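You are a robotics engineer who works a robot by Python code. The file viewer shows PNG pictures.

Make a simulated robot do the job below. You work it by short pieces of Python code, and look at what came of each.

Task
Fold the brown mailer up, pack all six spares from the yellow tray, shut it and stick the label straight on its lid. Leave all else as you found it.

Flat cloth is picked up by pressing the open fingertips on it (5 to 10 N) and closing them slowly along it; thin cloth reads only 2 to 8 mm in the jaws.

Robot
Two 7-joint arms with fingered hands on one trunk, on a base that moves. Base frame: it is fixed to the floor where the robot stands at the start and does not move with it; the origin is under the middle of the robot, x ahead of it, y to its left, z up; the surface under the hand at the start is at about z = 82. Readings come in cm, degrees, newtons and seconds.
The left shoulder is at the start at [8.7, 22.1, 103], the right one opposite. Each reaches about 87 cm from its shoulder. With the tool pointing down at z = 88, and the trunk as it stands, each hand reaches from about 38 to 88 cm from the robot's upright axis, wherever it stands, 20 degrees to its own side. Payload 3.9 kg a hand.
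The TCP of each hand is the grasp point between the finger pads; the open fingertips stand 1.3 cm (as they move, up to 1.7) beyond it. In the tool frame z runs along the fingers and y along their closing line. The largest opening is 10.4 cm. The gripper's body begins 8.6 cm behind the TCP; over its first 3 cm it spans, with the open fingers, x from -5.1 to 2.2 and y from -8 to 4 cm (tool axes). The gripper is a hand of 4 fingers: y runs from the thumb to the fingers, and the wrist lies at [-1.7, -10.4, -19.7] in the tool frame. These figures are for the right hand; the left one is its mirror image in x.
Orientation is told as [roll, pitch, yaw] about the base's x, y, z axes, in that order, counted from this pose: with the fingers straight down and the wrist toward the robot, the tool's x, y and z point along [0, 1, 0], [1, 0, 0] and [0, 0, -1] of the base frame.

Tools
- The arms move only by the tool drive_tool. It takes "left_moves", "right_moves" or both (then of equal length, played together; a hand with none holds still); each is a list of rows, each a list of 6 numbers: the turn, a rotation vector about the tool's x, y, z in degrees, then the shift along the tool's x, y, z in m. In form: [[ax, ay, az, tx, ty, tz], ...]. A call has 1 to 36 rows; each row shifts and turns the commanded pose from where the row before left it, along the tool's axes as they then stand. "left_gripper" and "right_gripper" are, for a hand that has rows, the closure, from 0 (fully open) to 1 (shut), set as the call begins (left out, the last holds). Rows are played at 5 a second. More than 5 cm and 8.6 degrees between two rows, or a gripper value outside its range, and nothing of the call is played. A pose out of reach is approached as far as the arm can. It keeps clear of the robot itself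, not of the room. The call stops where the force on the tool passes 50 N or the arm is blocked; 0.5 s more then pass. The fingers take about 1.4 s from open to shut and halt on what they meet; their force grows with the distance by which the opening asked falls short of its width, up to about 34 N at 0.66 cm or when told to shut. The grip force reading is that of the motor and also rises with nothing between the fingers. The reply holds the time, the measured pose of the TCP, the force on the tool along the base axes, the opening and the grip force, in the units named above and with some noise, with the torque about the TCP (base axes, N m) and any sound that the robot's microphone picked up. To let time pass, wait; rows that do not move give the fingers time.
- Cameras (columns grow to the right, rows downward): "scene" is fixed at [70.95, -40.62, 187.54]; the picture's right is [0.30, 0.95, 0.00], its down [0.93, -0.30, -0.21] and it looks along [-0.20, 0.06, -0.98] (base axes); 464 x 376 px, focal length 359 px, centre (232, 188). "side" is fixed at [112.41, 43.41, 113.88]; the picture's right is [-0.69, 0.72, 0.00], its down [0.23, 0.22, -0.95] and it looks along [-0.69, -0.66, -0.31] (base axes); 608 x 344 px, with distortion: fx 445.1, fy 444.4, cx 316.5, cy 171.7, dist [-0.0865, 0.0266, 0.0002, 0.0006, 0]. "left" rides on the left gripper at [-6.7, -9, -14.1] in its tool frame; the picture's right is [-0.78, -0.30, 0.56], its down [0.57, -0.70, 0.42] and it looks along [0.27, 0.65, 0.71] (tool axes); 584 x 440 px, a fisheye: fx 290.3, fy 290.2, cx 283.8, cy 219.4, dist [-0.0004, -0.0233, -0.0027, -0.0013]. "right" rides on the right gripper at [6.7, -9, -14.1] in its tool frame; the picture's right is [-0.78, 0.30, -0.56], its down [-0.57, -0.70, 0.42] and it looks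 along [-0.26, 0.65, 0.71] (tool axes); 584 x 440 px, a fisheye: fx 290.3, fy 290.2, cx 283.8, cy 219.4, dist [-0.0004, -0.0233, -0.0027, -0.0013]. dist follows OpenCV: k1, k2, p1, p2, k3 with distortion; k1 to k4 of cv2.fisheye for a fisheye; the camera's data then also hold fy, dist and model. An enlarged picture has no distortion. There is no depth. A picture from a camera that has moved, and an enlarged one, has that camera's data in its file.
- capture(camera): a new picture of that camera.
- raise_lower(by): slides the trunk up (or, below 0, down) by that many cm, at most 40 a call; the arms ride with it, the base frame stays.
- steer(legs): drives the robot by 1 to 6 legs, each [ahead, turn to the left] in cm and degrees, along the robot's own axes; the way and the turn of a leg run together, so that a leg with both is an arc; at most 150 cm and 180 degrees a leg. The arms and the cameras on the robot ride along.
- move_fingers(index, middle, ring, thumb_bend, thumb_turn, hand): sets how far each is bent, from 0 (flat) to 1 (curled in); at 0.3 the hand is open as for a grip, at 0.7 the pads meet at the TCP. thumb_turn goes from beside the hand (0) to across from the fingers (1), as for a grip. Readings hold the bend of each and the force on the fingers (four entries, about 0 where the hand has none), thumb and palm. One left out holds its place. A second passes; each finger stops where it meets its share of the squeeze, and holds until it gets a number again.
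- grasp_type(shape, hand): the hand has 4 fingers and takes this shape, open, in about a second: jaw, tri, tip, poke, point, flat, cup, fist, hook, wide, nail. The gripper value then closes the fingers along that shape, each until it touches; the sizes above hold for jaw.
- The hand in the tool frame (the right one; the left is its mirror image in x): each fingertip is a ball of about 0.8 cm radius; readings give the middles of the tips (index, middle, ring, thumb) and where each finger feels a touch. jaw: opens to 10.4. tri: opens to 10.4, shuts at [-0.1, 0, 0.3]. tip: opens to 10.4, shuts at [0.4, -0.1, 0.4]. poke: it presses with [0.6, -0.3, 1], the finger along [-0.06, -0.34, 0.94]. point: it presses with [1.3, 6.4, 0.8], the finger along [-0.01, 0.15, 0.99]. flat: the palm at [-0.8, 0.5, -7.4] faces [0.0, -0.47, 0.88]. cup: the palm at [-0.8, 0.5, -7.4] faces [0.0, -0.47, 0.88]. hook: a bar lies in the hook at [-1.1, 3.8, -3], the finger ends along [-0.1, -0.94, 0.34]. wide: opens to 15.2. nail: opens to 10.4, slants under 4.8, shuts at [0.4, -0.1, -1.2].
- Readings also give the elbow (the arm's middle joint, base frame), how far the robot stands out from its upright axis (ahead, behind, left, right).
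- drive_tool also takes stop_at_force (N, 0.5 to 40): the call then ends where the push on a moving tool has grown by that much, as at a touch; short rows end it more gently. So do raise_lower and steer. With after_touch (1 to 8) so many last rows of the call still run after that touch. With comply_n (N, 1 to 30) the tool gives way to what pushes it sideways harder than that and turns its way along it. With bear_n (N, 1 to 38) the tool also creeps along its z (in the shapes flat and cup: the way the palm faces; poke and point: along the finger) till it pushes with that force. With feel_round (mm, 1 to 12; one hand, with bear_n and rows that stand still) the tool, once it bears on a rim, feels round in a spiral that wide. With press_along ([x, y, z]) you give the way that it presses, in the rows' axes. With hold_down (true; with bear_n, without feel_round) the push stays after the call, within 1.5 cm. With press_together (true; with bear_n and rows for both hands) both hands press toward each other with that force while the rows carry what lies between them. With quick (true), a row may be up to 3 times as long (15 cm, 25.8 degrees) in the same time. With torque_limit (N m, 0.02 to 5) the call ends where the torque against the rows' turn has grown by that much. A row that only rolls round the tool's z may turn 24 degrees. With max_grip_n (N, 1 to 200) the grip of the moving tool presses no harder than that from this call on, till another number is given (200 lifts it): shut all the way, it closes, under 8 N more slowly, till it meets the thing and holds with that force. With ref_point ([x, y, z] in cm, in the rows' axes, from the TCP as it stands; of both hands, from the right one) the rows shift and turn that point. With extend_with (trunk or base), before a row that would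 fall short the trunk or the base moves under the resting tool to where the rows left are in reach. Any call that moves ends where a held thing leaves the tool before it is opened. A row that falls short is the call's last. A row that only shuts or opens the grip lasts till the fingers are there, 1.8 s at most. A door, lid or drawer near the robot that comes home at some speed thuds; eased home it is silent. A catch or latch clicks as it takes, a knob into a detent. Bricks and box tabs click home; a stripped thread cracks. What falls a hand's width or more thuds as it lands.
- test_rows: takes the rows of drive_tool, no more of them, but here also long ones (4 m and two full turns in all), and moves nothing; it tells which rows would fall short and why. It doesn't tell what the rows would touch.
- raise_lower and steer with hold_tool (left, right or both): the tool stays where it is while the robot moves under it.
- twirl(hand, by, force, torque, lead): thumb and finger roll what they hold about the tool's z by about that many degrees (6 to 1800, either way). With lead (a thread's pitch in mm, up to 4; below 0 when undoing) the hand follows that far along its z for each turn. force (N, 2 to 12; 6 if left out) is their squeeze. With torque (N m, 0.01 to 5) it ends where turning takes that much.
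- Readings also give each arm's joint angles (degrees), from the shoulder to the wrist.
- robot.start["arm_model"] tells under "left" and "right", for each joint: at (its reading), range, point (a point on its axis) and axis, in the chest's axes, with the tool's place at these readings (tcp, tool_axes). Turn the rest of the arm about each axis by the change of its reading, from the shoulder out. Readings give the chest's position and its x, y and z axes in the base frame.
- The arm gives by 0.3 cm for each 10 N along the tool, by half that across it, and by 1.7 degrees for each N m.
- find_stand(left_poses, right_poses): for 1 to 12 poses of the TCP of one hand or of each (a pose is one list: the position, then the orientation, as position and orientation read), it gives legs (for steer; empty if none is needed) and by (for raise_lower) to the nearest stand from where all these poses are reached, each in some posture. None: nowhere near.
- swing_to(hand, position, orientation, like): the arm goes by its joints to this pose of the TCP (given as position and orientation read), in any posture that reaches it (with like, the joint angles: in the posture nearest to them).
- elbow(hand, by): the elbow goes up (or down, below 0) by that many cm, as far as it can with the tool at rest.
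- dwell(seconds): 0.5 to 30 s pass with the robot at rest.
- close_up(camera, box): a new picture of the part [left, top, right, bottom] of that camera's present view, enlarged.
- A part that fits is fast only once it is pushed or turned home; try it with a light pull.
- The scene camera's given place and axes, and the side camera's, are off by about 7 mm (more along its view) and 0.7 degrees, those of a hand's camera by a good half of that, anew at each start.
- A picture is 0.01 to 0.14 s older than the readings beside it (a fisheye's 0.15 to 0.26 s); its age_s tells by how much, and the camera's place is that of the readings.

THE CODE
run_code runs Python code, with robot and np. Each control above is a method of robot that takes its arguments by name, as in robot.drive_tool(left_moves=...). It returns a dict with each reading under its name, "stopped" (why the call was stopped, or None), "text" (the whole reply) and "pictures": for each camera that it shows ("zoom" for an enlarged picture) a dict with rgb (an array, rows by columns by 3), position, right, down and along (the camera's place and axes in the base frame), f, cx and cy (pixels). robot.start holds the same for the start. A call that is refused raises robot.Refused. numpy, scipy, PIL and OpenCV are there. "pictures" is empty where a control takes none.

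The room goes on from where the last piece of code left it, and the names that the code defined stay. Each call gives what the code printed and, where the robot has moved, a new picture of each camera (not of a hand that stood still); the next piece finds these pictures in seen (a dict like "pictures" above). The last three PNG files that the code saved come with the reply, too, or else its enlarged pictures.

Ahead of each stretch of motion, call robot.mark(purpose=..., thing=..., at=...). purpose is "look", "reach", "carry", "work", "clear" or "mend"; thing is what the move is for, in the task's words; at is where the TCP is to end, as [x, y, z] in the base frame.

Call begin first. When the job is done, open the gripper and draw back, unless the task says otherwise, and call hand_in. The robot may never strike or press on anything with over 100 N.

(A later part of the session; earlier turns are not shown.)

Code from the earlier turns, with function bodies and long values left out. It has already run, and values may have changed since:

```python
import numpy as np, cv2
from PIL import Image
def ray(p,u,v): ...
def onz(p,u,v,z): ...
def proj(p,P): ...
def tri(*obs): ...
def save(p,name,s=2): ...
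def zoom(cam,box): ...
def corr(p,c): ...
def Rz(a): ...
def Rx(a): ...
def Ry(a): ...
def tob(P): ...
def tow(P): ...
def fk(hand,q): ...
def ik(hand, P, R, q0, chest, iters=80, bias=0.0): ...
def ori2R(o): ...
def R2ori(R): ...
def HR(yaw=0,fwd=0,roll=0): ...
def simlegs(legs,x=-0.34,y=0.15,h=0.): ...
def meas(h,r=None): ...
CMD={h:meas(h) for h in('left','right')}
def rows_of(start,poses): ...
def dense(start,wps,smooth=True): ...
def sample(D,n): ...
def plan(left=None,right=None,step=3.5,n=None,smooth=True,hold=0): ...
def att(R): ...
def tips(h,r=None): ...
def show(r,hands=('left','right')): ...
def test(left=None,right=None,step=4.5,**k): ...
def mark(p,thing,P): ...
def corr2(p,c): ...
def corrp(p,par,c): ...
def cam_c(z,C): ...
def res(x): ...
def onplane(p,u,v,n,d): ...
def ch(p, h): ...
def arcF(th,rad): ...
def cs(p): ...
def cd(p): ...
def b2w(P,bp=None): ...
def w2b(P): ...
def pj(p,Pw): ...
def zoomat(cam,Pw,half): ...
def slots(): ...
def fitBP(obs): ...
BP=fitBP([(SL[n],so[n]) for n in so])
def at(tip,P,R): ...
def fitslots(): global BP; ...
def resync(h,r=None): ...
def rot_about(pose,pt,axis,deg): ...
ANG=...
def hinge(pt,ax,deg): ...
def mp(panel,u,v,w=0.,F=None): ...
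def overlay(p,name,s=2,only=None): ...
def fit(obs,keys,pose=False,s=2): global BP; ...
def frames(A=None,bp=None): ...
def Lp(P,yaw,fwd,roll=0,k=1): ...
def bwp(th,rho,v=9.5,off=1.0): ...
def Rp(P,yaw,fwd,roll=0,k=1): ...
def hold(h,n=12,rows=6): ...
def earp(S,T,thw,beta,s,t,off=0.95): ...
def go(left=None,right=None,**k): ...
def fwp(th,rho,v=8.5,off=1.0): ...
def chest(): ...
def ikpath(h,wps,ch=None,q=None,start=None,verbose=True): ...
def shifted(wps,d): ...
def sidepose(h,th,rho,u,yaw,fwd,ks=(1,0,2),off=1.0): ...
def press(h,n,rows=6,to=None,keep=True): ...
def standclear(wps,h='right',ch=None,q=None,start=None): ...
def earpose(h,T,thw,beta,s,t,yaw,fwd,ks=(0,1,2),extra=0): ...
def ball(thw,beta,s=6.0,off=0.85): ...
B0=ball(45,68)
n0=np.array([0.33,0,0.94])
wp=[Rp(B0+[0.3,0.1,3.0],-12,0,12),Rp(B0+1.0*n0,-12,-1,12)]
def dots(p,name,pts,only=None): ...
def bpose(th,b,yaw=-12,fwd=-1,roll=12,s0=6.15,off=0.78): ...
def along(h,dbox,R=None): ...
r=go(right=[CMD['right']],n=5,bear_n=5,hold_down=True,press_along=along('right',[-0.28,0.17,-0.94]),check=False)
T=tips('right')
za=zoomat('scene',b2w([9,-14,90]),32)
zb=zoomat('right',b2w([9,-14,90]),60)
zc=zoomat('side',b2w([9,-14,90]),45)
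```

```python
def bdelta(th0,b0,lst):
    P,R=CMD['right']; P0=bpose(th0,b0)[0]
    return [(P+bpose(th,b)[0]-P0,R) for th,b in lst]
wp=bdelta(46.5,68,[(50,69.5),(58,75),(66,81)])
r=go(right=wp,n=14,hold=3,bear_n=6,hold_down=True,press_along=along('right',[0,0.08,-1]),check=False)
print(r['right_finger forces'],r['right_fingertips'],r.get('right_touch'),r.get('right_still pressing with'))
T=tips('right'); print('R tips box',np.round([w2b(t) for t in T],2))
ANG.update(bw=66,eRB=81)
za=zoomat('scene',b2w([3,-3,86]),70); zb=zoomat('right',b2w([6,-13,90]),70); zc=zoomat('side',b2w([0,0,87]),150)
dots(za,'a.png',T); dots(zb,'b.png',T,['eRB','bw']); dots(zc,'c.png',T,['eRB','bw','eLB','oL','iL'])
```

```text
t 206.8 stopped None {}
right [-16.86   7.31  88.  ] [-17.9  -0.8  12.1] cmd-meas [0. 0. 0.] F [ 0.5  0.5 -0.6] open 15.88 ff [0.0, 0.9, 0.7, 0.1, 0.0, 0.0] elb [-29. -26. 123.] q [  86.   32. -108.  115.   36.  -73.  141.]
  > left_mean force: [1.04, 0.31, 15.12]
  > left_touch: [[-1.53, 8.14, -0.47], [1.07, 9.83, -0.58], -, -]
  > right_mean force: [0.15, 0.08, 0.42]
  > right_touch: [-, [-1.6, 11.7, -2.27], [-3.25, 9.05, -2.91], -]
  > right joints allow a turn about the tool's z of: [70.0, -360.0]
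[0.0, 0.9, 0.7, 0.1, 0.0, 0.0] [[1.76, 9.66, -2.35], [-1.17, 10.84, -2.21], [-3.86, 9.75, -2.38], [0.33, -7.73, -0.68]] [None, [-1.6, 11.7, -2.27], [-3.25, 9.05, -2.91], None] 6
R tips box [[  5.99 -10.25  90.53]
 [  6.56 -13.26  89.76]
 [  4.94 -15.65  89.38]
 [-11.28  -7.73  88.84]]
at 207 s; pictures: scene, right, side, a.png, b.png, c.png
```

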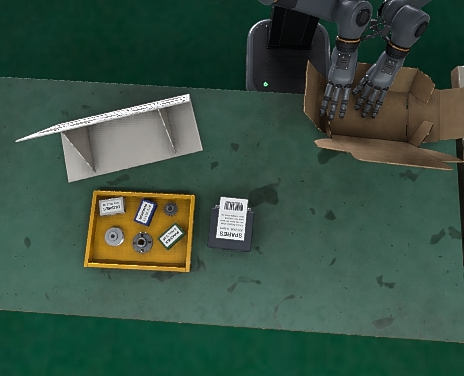

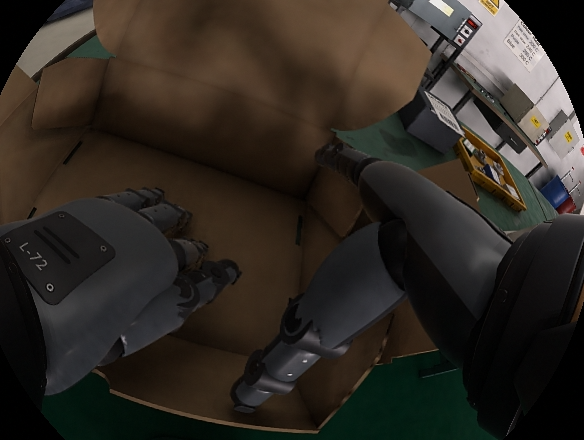

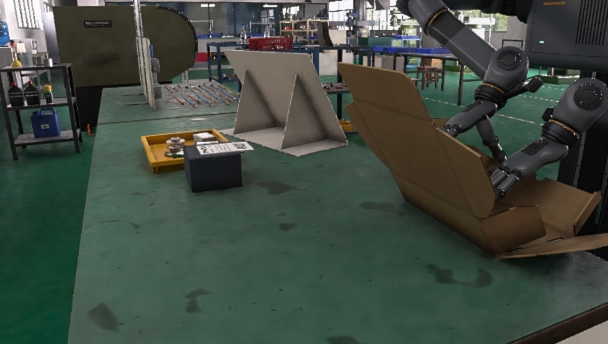

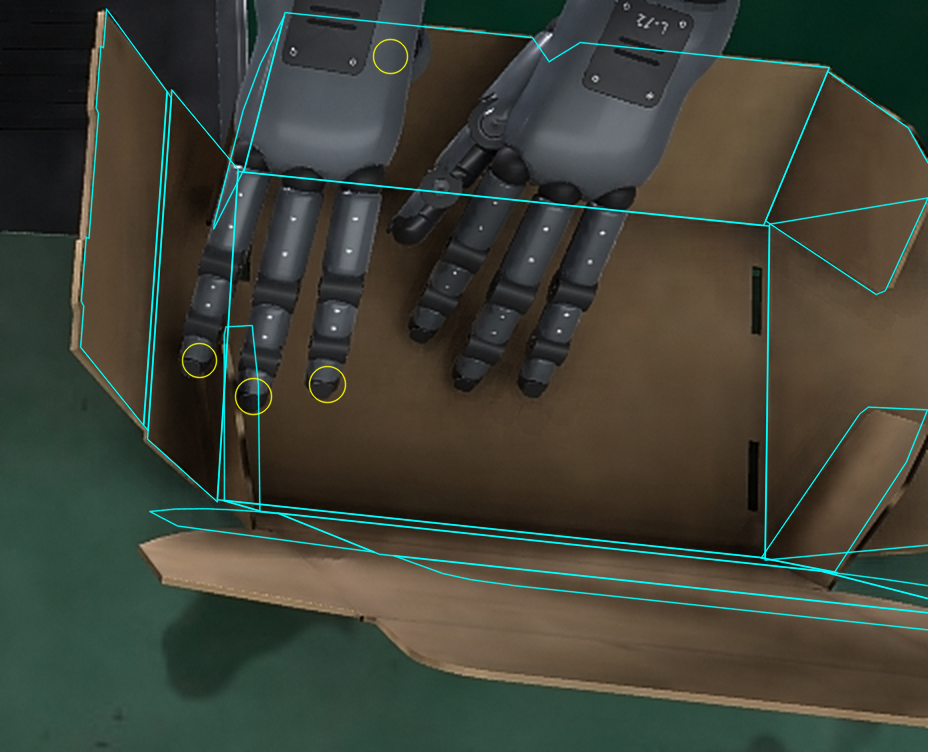

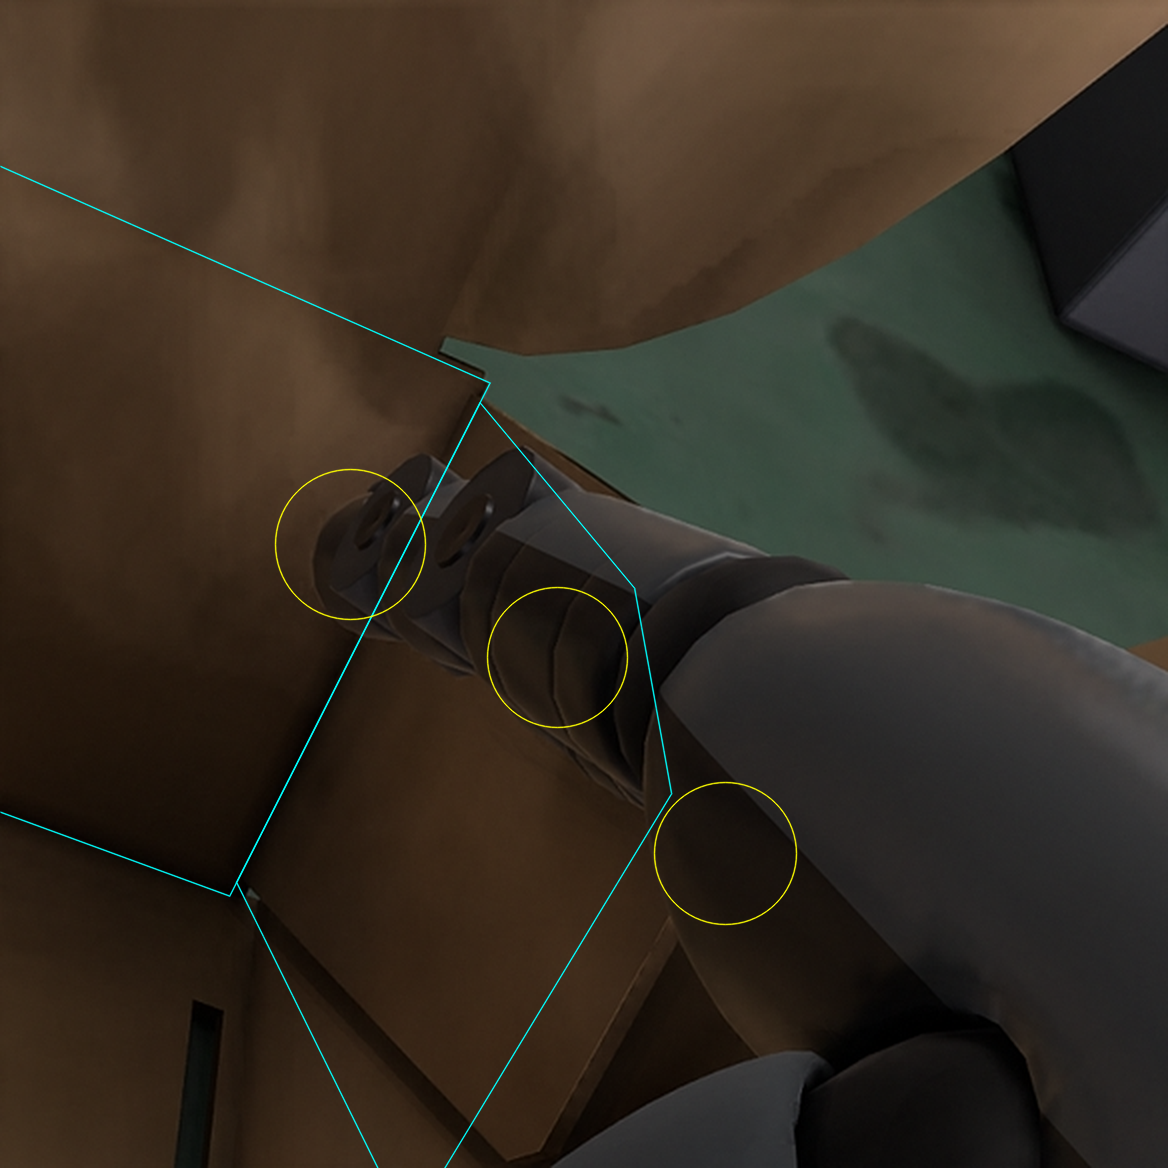

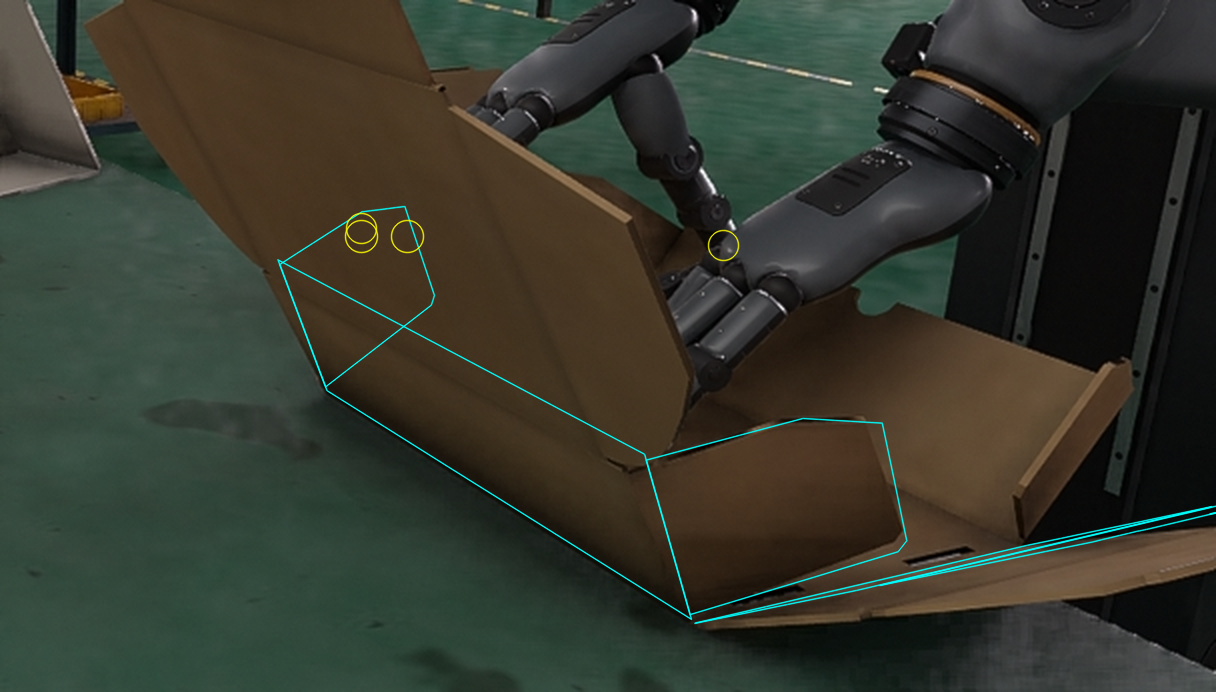

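```python
def Jp(Pb,yaw,fwd=0,roll=0,bp=None):
    bp=BP if bp is None else bp
    return (b2w(Pb,bp),HR(yaw+bp[2],fwd,roll))
CMD['right']=meas('right'); P,R=CMD['right']
up=[(P+[0.8,0,2.5],R),(P+[2.5,-1.0,7.5],R)]
BPn=np.array([-7.6,8.3,BP[2]])
hov=[Jp([-1,-6,101],25,0,10,BPn),Jp([5,-11,100.5],65,0,12,BPn),Jp([8.8,-13.3,96.5],90,0,13,BPn)]
test(right=up+hov,step=3.5); print(standclear(up+hov)); ikpath('right',up+hov)
```

```text
every row is in reach
right fingertips at the last pose, as now bent (base frame): [[46.7, -0.9, 99.2], [49.6, -0.9, 98.3], [51.7, -3.1, 98.0], [40.4, -17.1, 97.3]]
[26.  27.  27.8 28.6 29.1 29.2 28.9 28.4 27.7 26.7 25.5 24.2 22.8 21.1 19.5 18.1 16.9 15.9 15.  14.4 14.6]
   [  93.   41. -102.  119.   45.  -71.  132.] 0.0 [-30. -29. 128.]
   [  96.   50. -102.  119.   47.  -56.  111.] 0.0 [-32. -33. 130.]
   [  98.   55. -104.  116.   55.  -41.   87.] 0.0 [-34. -35. 132.]
   [ 102.   56. -107.  109.   80.  -27.   51.] 0.0 [-34. -35. 133.]
   [ 93.  54. -94.  94. 113. -36.   1.] 0.0 [-33. -35. 130.]
   [ 85.  46. -81.  74. 126. -55. -32.] 0.0 [-31. -33. 126.]
   [ 82.  27. -73.  38. 127. -77. -60.] 0.0 [-29. -24. 122.]
at 207 s; pictures: scene, side
```

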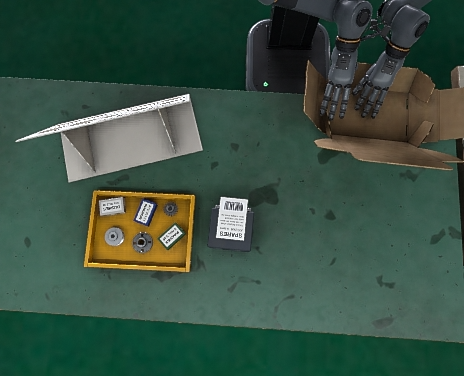

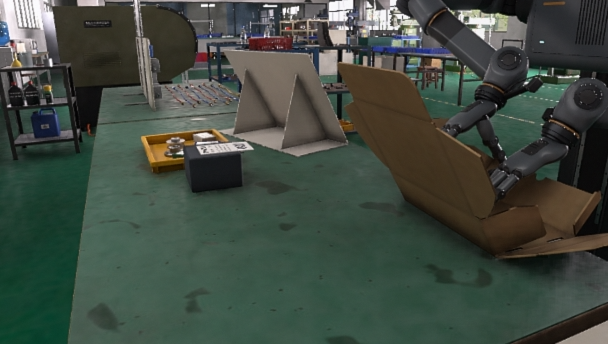

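```python
BPn=np.array([-8.4,8.3,BP[2]])
hov=[Jp([-2,-6,101],25,0,8,BPn),Jp([3.5,-11,101],65,0,6,BPn),Jp([7.6,-13.3,99.5],90,0,6,BPn)]
mark('mend','right back ear of the mailer',hov[-1][0])
r=go(right=up,step=2.2)
r=robot.grasp_type(shape='jaw',hand='right'); LAST=r
r=go(right=hov,step=4,rg=0.56)
print(r['right_fingertips'])
P,R=meas('left'); resync('left'); P,R=CMD['left']
tgt=(P+np.r_[(BPn-BP)[:2],0],R)
mark('work','mailer: slide it fully onto the table',tgt[0])
r=go(left=[tgt],n=12,hold=2,bear_n=15,hold_down=True,press_along=along('left',[0,0,-1]),check=False)
BP=BPn.copy(); fitslots()
ANG.update(bw=52,eRB=70)
z=zoomat('scene',b2w([3,-3,86]),75); z2=zoomat('side',b2w([0,0,87]),150); zr=zoomat('right',b2w([7,-13,88]),110)
overlay(z,'a.png'); overlay(z2,'b.png'); overlay(zr,'c.png')
```

```text
t 208.1 stopped None {}
right [-14.37   6.25  95.6 ] [-17.9  -0.9  12.1] cmd-meas [ 0.01  0.06 -0.1 ] F [-0.4 -0.1  0.1] open 15.88 ff [0.1, 0.0, 0.0, 0.0, 0.1, 0.1] elb [-30. -29. 127.] q [  92.   39. -102.  119.   45.  -73.  134.]
  > left_touch: [[-1.49, 8.08, -0.41], [1.1, 9.76, -0.62], -, -]
  > right joints allow a turn about the tool's z of: [70.0, -360.0]
t 212.6 stopped None {}
right [-2.29 -5.79 99.48] [84.   0.2  6.1] cmd-meas [0.06 0.07 0.02] F [-0.3 -1.  -0.9] open 4.57 ff [0.0, 0.0, 0.0, 0.0, 0.1, 0.0] elb [-31. -31. 125.] q [ 84.  44. -78.  68. 127. -64. -52.]
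  > left_touch: [[-1.52, 8.15, -0.42], [1.11, 9.78, -0.4], -, -]
  > right joints allow a turn about the tool's z of: [190.0, -30.0]
[[0.99, 3.03, 0.43], [-1.11, 2.96, 0.38], [-3.18, 3.11, -0.05], [0.04, -3.19, 0.29]]
t 215.5 stopped None {}
left [-17.16   9.18  82.58] [-19.1  -4.2   0.2] cmd-meas [0. 0. 0.] F [-1.8  4.5 14.6] open 3.76 ff [6.1, 8.8, 0.0, 0.1, 0.1, 0.1] elb [-49.  38.  99.] q [ 14.  36. -46. 117.  14. -72.  40.]
  > left_mean force: [-0.52, 5.89, 14.97]
  > left_touch: [[-1.35, 7.89, -0.32], [1.1, 9.6, -0.42], -, -]
  > right_mean force: [-0.12, -0.12, 0.1]
  > left joints allow a turn about the tool's z of: [220.0, -80.0]
BP [-8.74  8.9  -4.5 ] res 0.02
['RB', 'LF', 'LB']
at 216 s; pictures: scene, right, left, side, a.png, b.png, c.png
```

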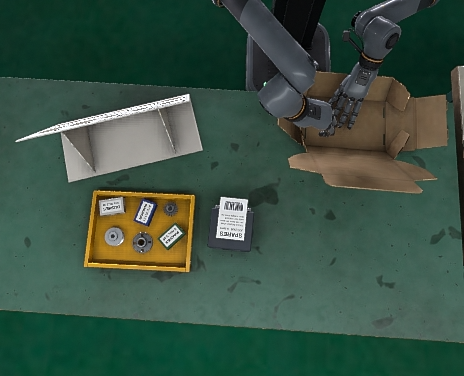

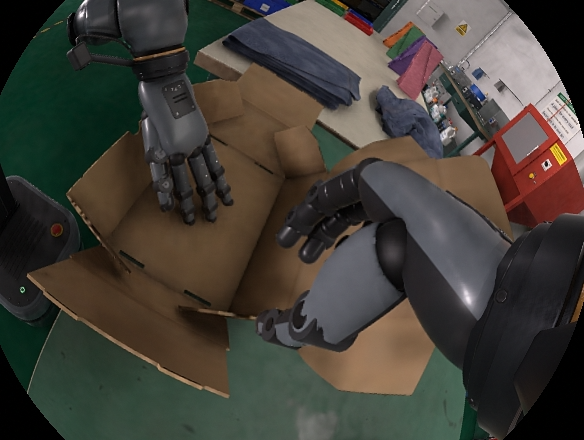

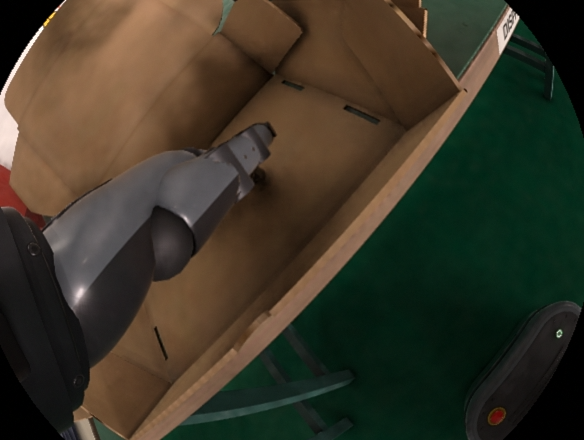

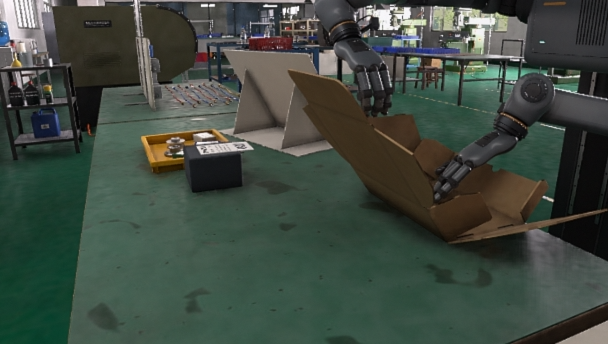

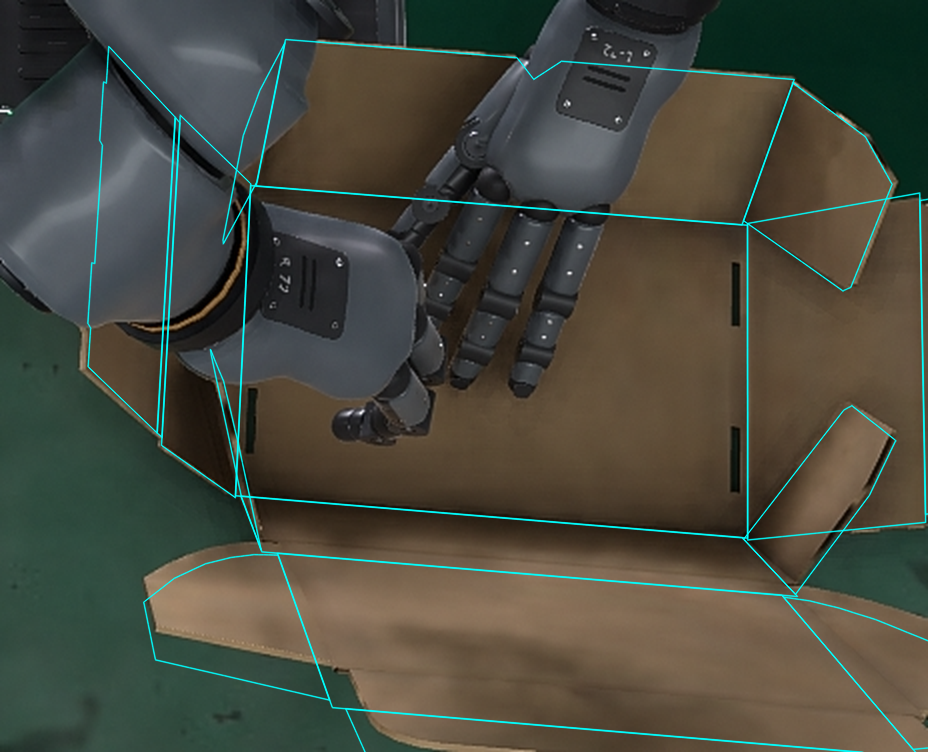

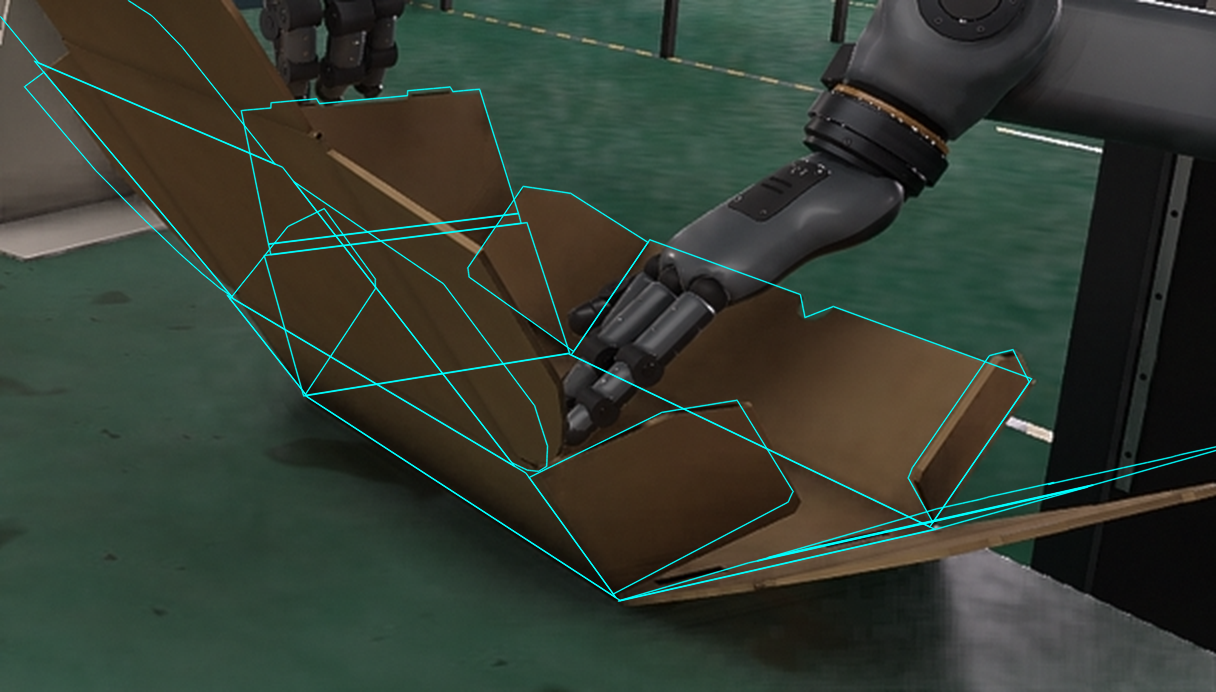

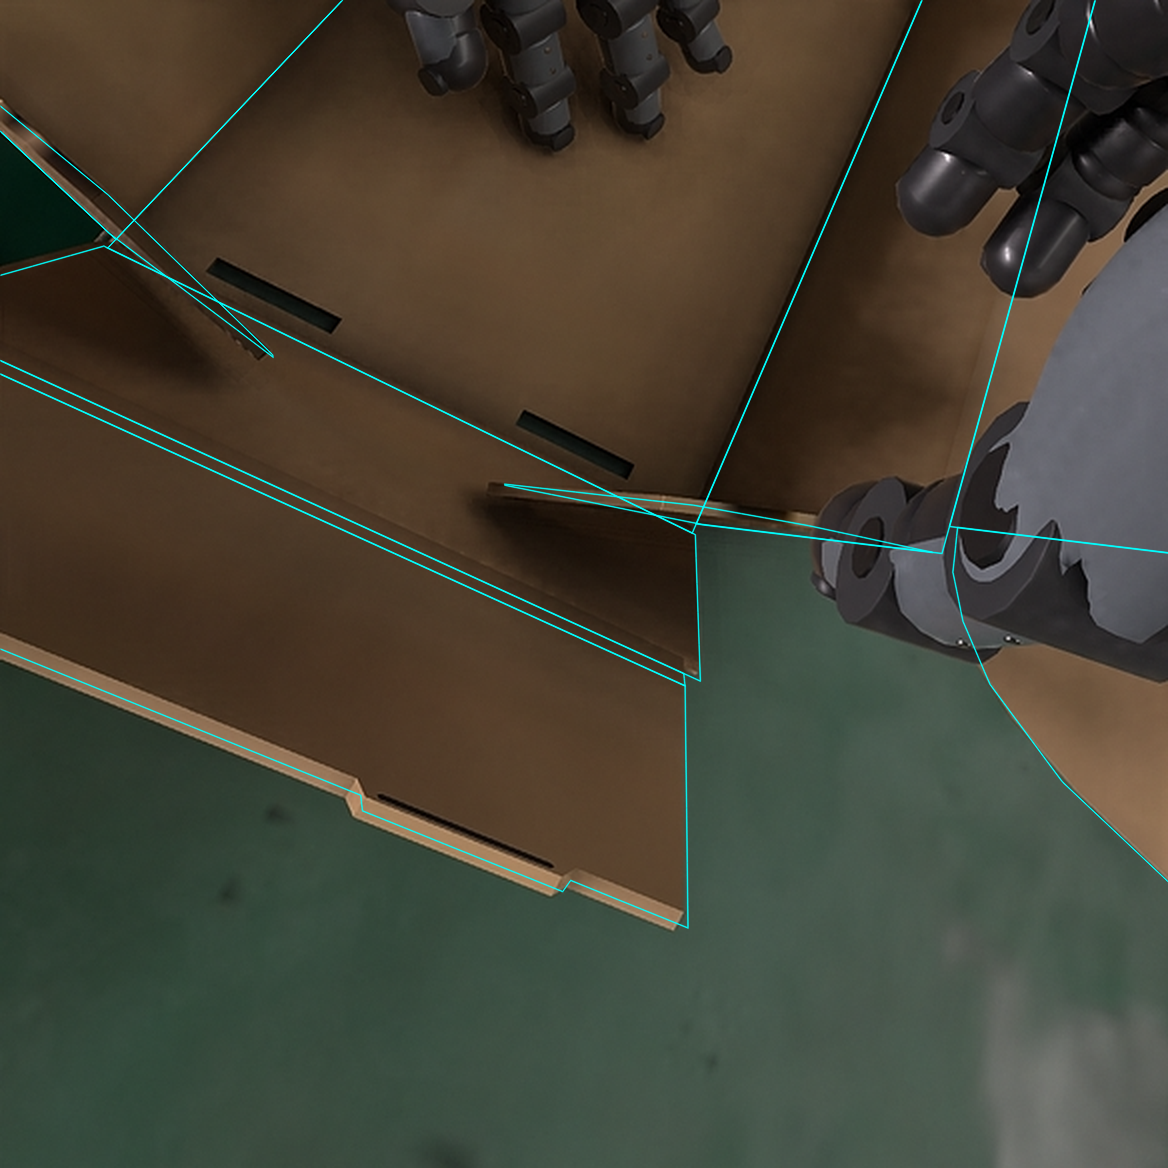

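```python
fit([(zr,489,491,'eRB',8.9,-20.4),(zr,663,502,'eRB',14.55,-20.57),(z,797,583,'bw',16.42,12.57),(z,157,632,'dR',29.73,-18.74),(z,145,578,'dR',23.66,-18.74),(z2,750,402,'eLB',14.55,20.57),(z2,800,498,'eLB',8.9,20.4),(z,211,350,'eRB',8.9,-20.4)],['bw','eRB','eLB','lid'])
th0=ANG['bw']; b0=ANG['eRB']
def pinch(th,b,s=5.3,t=5.2,dz=0,dv=0,rollo=-21,fwd=-9):
    c=earp(-1,1,th,b,s,t,0)+[0,dv,dz]; R=HR(90+BP[2],fwd,(90-th)*0.92+rollo)
    return at([0,0,0.3],b2w(c),R)
G=pinch(th0,80,dv=0.1); print(w2b(G[0]).round(2), earp(-1,1,th0,b0,5.3,5.2,0).round(2), earp(-1,1,th0,b0,8,6.07,0).round(2), earp(-1,1,th0,b0,5.5,7.3,0).round(2))
print(np.round([w2b(G[0]+G[1]@np.array(t)) for t in LAST['right_fingertips']],1))
A=pinch(th0,80,dv=0.1,dz=4.5)
Up=[pinch(th,b,dz=-0.1) for th,b in((64,84),(73,87),(82,89),(89,89.5))]
for P,R in (G,Up[-1]): print('cam',w2b(P+R@[6.7,-9,-14]).round(1),'wrist',w2b(P+R@[-1.7,-10.4,-19.7]).round(1))
P,R=meas('left'); print('left cam, wrist',np.round([w2b(P+R@t) for t in [np.array([-6.7,-9,-14]),np.array([1.7,-10.4,-19.7])]],1), np.round([w2b(t) for t in tips('left')],1))
test(right=[A,G]+Up,step=2); ikpath('right',[A,G]+Up)
```

```text
{'bw': 55.9, 'eRB': 69.2, 'eLB': 66.5, 'lid': -2.0} [-8.74  8.9  -4.5 ] res [-0.06 -0.11 -0.02 -0.07  0.15  0.12  0.1  -0.07  0.05  0.15 -0.05 -0.05 -0.21  0.22 -0.2  -0.06]
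[  7.13 -13.34  89.67] [  7.29 -14.45  89.23] [  5.69 -15.41  91.37] [  8.32 -14.52  91.08]
[[  6.  -10.4  89. ]
 [  8.1 -10.5  88.6]
 [ 10.2 -10.3  88.7]
 [  7.1 -16.5  89.9]]
cam [  3.3 -20.  105.9] wrist [ 12.6 -20.5 110.1]
cam [ -8.4 -19.3  99.6] wrist [ -2.5 -19.8 108. ]
left cam, wrist [[-17.8  -4.9  97.2]
 [-16.6   3.5 103. ]] [[-1.  -3.7 82.7]
 [ 1.1 -1.7 82.8]
 [ 2.   0.9 84.1]
 [-3.7 -5.9 86.9]]
every row is in reach
right fingertips at the last pose, as now bent (base frame): [[38.8, -3.4, 86.5], [40.6, -4.1, 87.2], [42.4, -4.7, 88.3], [37.0, -9.2, 87.8]]
   [ 80.  28. -82.  50. 122. -69. -56.] 0.0 [-29. -25. 120.]
   [ 84.  45. -96.  88. 105. -38. -37.] 0.0 [-31. -32. 124.]
at 216 s; pictures: scene, side
```

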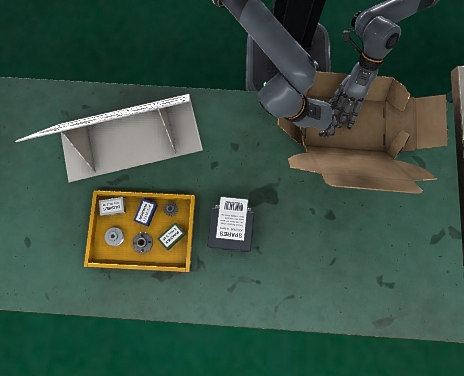

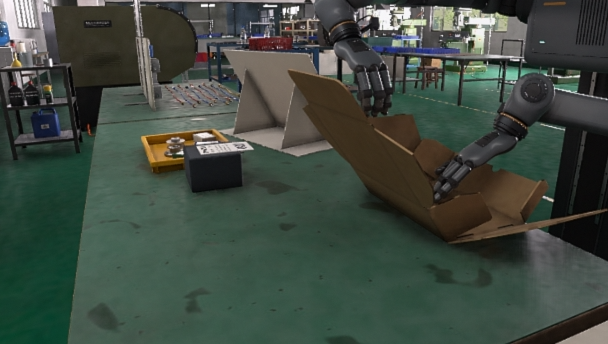

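```python
mark('reach','right back ear of the mailer',G[0])
r=go(right=[A,G],step=1.6)
if np.linalg.norm(r['right_ft_force'])<2.5 and max(r['right_finger forces'])<1:
    r=go(right=[G],n=1,rg=1.0,max_grip_n=20,check=False)
    print(r['right_fingertips'],r['right_gripper_force'])
zr=zoomat('right',b2w([7,-13,88]),130); overlay(zr,'c.png',only=['eRB','bw','base'])
```

```text
t 217.5 stopped None {}
right [-2.92 -5.1  89.68] [85.4 -9.1 10.6] cmd-meas [ 0.23  0.13 -0.01] F [-0.9  0.5 -0.2] open 4.57 ff [0.0, 0.0, 0.0, 0.1, 0.0, 0.0] elb [-29. -25. 120.] q [ 80.  28. -83.  49. 124. -68. -57.]
  > left_touch: [[-1.51, 7.99, -0.28], [1.17, 9.61, -0.38], -, -]
  > right joints allow a turn about the tool's z of: [160.0, -10.0]
t 219.9 stopped None {}
right [-2.78 -4.84 89.62] [85.7 -8.7 10.5] cmd-meas [ 0.1  -0.12  0.05] F [0.4 2.2 1.3] open 0.18 ff [8.9, 5.6, 3.6, 0.0, 15.7, 0.0] elb [-29. -25. 120.] q [ 80.  28. -83.  49. 124. -69. -57.]
  > left_mean force: [-0.4, 5.21, 14.54]
  > left_touch: [[-1.5, 7.97, -0.23], [1.13, 9.64, -0.46], -, -]
  > right_mean force: [0.07, 0.46, 0.19]
  > right_touch: [[0.76, 0.01, 0.43], [-1.19, 0.18, 0.53], [-3.08, 0.41, 0.24], [0.14, -0.28, 0.18]]
  > right joints allow a turn about the tool's z of: [160.0, -10.0]
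[[0.72, 0.4, 0.26], [-1.14, 0.73, 0.33], [-3.0, 0.93, 0.18], [0.06, -0.94, 0.23]] 20.0
at 220 s; pictures: scene, right, side, c.png
```

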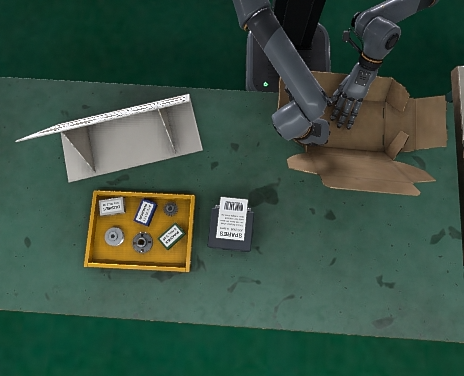

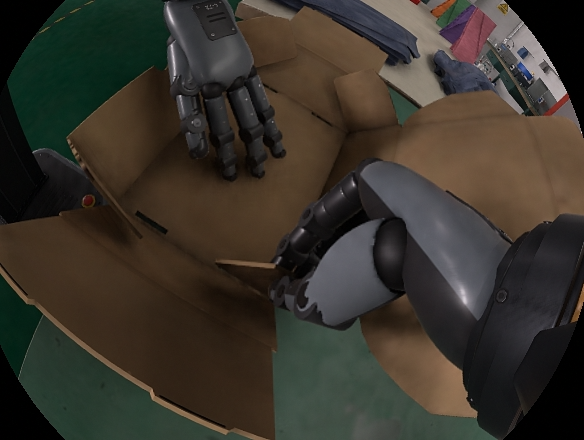

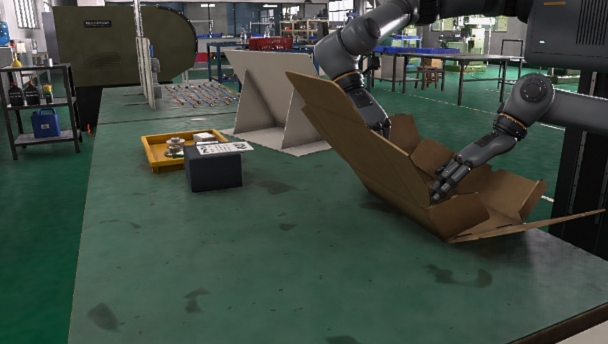

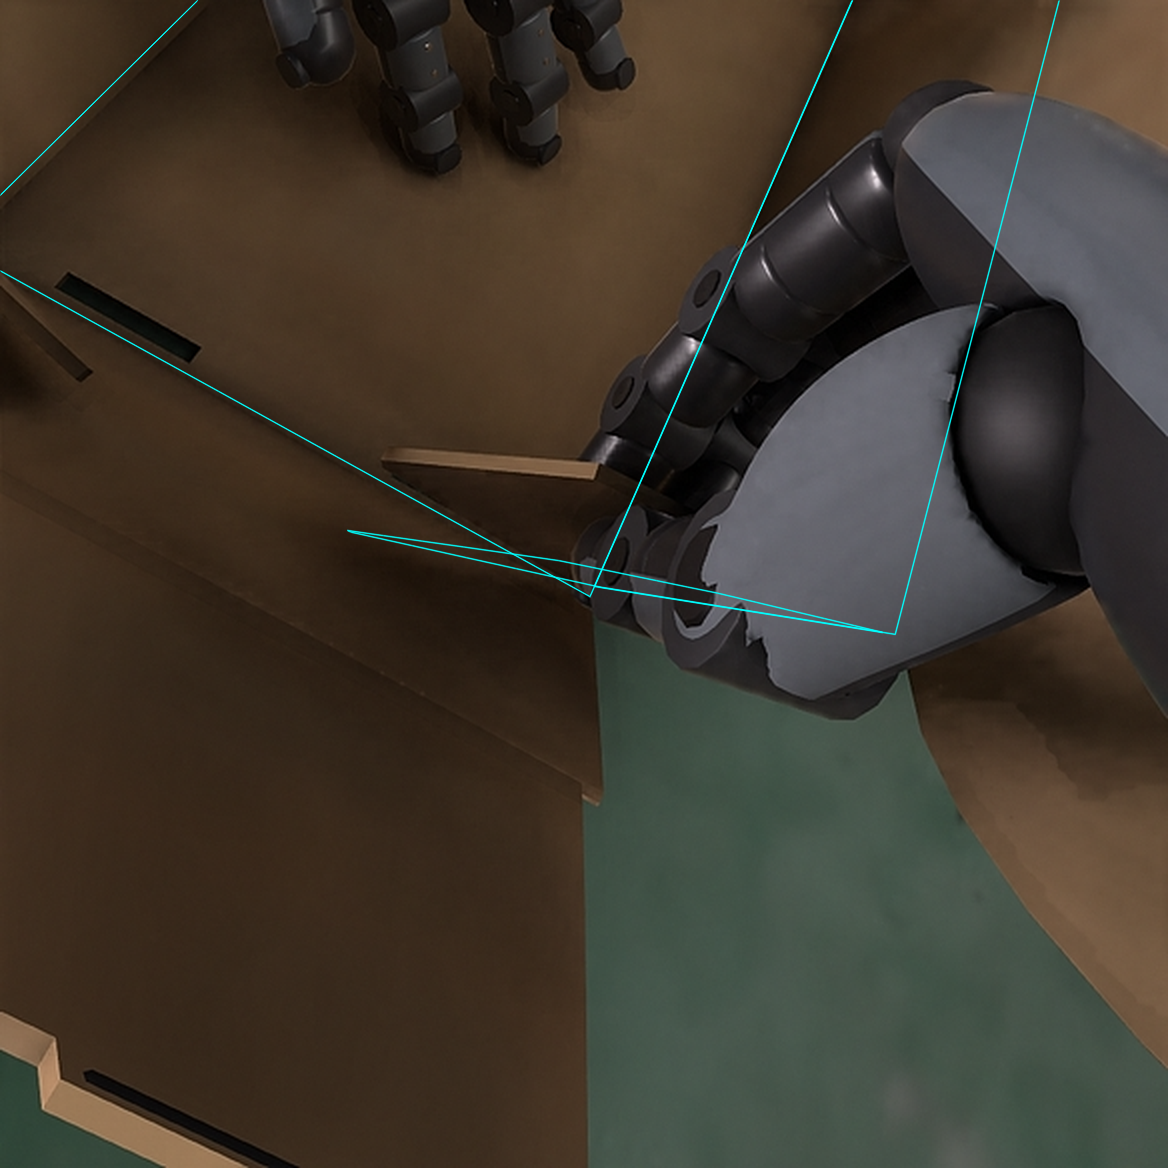

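```python
def earT(th,b,k='eRB'):
    A=dict(ANG); A['bw' if k[-1]=='B' else 'fw']=th; A[k]=b; return frames(A)[k]
def moved(pose,T0,T1,dz=0):
    T=T1@np.linalg.inv(T0); return (T[:3,:3]@pose[0]+T[:3,3]+[0,0,dz],T[:3,:3]@pose[1])
c0=meas('right'); T0=earT(55.5,81.5)
Up=[moved(c0,T0,earT(th,b),dz) for th,b,dz in((64,84,-.1),(73,87,-.15),(81,88.5,-.2),(88.5,89.5,-.3))]
P,R=Up[-1]; print(w2b(P).round(2),att(R),'cam',w2b(P+R@[6.7,-9,-14]).round(1))
mark('work','back wall of the mailer',P)
r=go(right=Up,step=1.0,hold=2,stop_at_force=14)
fitslots(); ANG.update(bw=88,eRB=89,oL=5,lid=0)
z=zoomat('scene',b2w([0,0,86]),75); z2=zoomat('side',b2w([0,0,87]),150); zr=zoomat('right',b2w([0,-10,86]),190)
overlay(z,'a.png'); overlay(z2,'b.png'); overlay(zr,'c.png',only=['eRB','bw','base','eRF','oR','iR','eLB'])
```

```text
[  3.15 -12.47  87.32] [ 77.8   -9.09 -22.53] cam [ -9.7 -17.5  98.8]
t 224.5 stopped None {}
right [-6.75 -3.65 87.61] [ 78.1  -8.9 -22.7] cmd-meas [ 0.17 -0.13 -0.29] F [0.6 1.6 1.9] open 0.14 ff [9.9, 5.4, 3.6, 0.1, 17.2, 0.0] elb [-32. -35. 125.] q [  85.   50. -109.  104.   50.  -26.   15.]
  > left_mean force: [0.4, 2.68, 14.06]
  > left_touch: [[-1.51, 7.96, -0.26], [1.1, 9.47, -0.52], -, -]
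  > right_mean force: [0.27, 1.43, 3.63]
  > right_touch: [[0.73, -0.09, 0.36], [-1.18, 0.08, 0.37], [-3.04, 0.29, 0.12], [0.23, -0.45, 0.14]]
  > right joints allow a turn about the tool's z of: [80.0, -10.0]
Traceback (most recent call last):
  File "code97", line 11, in <module>
    fitslots(); ANG.update(bw=88,eRB=89,oL=5,lid=0)
    ~~~~~~~~^^
  File "code33", line 12, in fitslots
    so=slots(); BP=fitBP([(SL[n],so[n]) for n in so]); print(list(so))
                   ~~~~~^^^^^^^^^^^^^^^^^^^^^^^^^^^^^
  File "code28", line 30, in fitBP
    s=least_squares(f,BP);print('BP',s.x,'res',np.abs(s.fun).max().round(2));return s.x
  File "code28", line 29, in <lambda>
    f=lambda b:np.concatenate([b2w([*m,0],b)[:2]-o for m,o in obs])
               ~~~~~~~~~~~~~~^^^^^^^^^^^^^^^^^^^^^^^^^^^^^^^^^^^^^^
ValueError: need at least one array to concatenate
at 225 s; pictures: scene, right, side, 426_zoom.png, 427_zoom.png, 428_zoom.png
```

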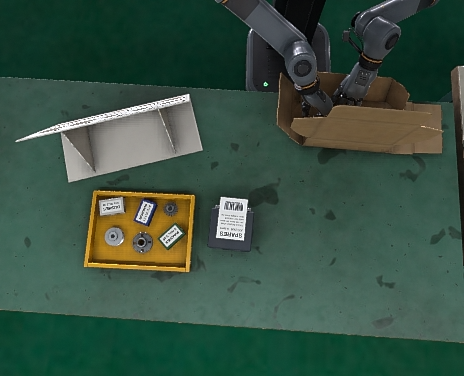

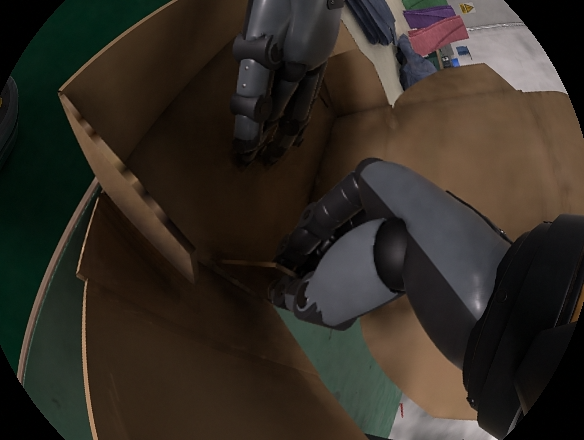

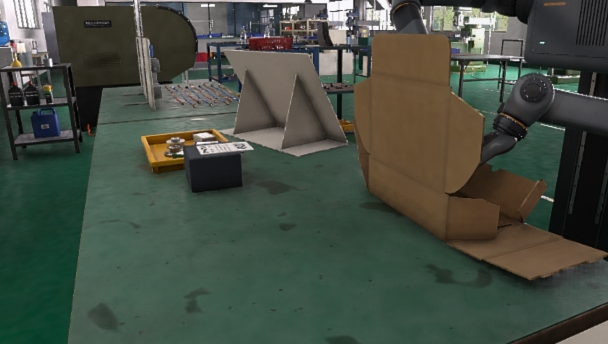

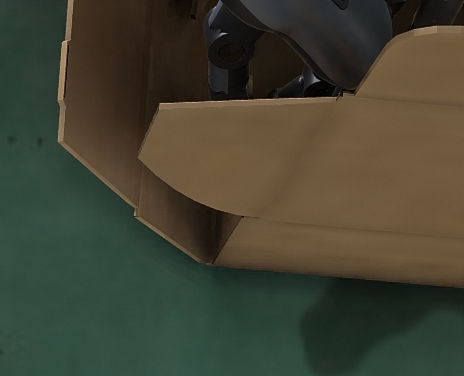

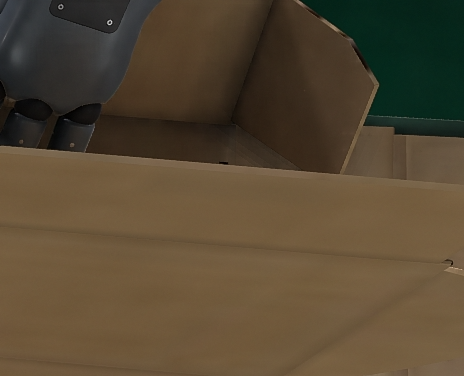

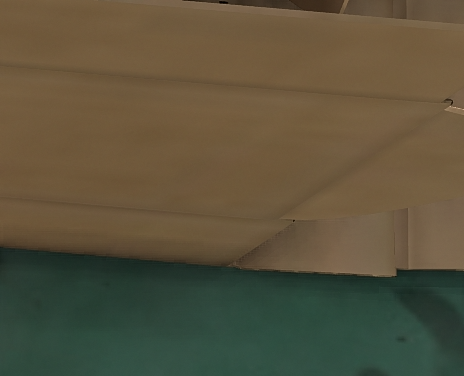

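```python
ANG.update(bw=88,eRB=89,oL=3,lid=0)
z=zoomat('scene',b2w([0,3,86]),95); z2=zoomat('side',b2w([0,3,87]),150); zr=zoomat('right',b2w([0,-10,86]),190)
overlay(z,'a.png'); overlay(z2,'b.png'); overlay(zr,'c.png',only=['eRB','bw','base','eRF','oR','iR','eLB'])
print(LAST['text'])
```

```text
t: 224.5
left_position: [32.36, 9.32, 82.53]
left_orientation: [0.1, 4.2, -37.8]
left_ft_force: [-0.8, 4.1, 15.7]
left_mean force: [0.4, 2.68, 14.06]
left_still pressing with: 15
left_torque: [-0.86, -1.04, 0.22]
left_opening: 3.76
left_gripper_force: 7.6
left_shape: fingers
left_bend: [0.14, 0.07, 0.0, 0.35, 0.0]
left_finger forces: [8.0, 7.3, 0.0, 0.0, 0.0, 0.0]
left_fingertips: [[-1.5, 7.99, -0.87], [1.03, 9.6, -1.05], [3.85, 9.59, -2.2], [-4.17, 5.63, -4.74]]
left_touch: [[-1.51, 7.96, -0.26], [1.1, 9.47, -0.52], -, -]
left_joint angles: [14.2, 35.6, -46.1, 116.6, 14.2, -71.8, 40.0]
left_elbow: [11.2, 46.92, 98.88]
right_position: [38.34, -5.96, 87.61]
right_orientation: [-22.9, 8.2, 56.4]
right_ft_force: [1.1, 1.3, 1.9]
right_mean force: [0.27, 1.43, 3.63]
right_torque: [-0.03, 0.02, 0.14]
right_opening: 0.14
right_gripper_force: 19.6
right_shape: jaw
right_bend: [0.71, 0.71, 0.7, 0.68, 1.0]
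right_finger forces: [9.9, 5.4, 3.6, 0.1, 17.2, 0.0]
right_fingertips: [[0.72, 0.4, 0.26], [-1.05, 0.56, 0.29], [-3.01, 0.75, 0.03], [0.06, -0.94, 0.23]]
right_touch: [[0.73, -0.09, 0.36], [-1.18, 0.08, 0.37], [-3.04, 0.29, 0.12], [0.23, -0.45, 0.14]]
right_joint angles: [85.0, 49.8, -108.8, 103.6, 49.6, -26.2, 15.2]
right_elbow: [4.62, -27.38, 124.62]
right joints allow a turn about the tool's z of: [80.0, -10.0]
trunk travel left (down, up): [-67.6, 26.4]
robot x, y, heading: [-16.31, 17.19, -19.2]
stands out: [63.9, 23.7, 44.6, 43.0]
chest position: [-16.88, 17.53, 122.26]
chest axes: [[0.9441, -0.3298, 0.0022], [0.3298, 0.9441, -0.0006], [-0.0018, 0.0013, 1.0]]
at 225 s; pictures: a.png, b.png, c.png
```

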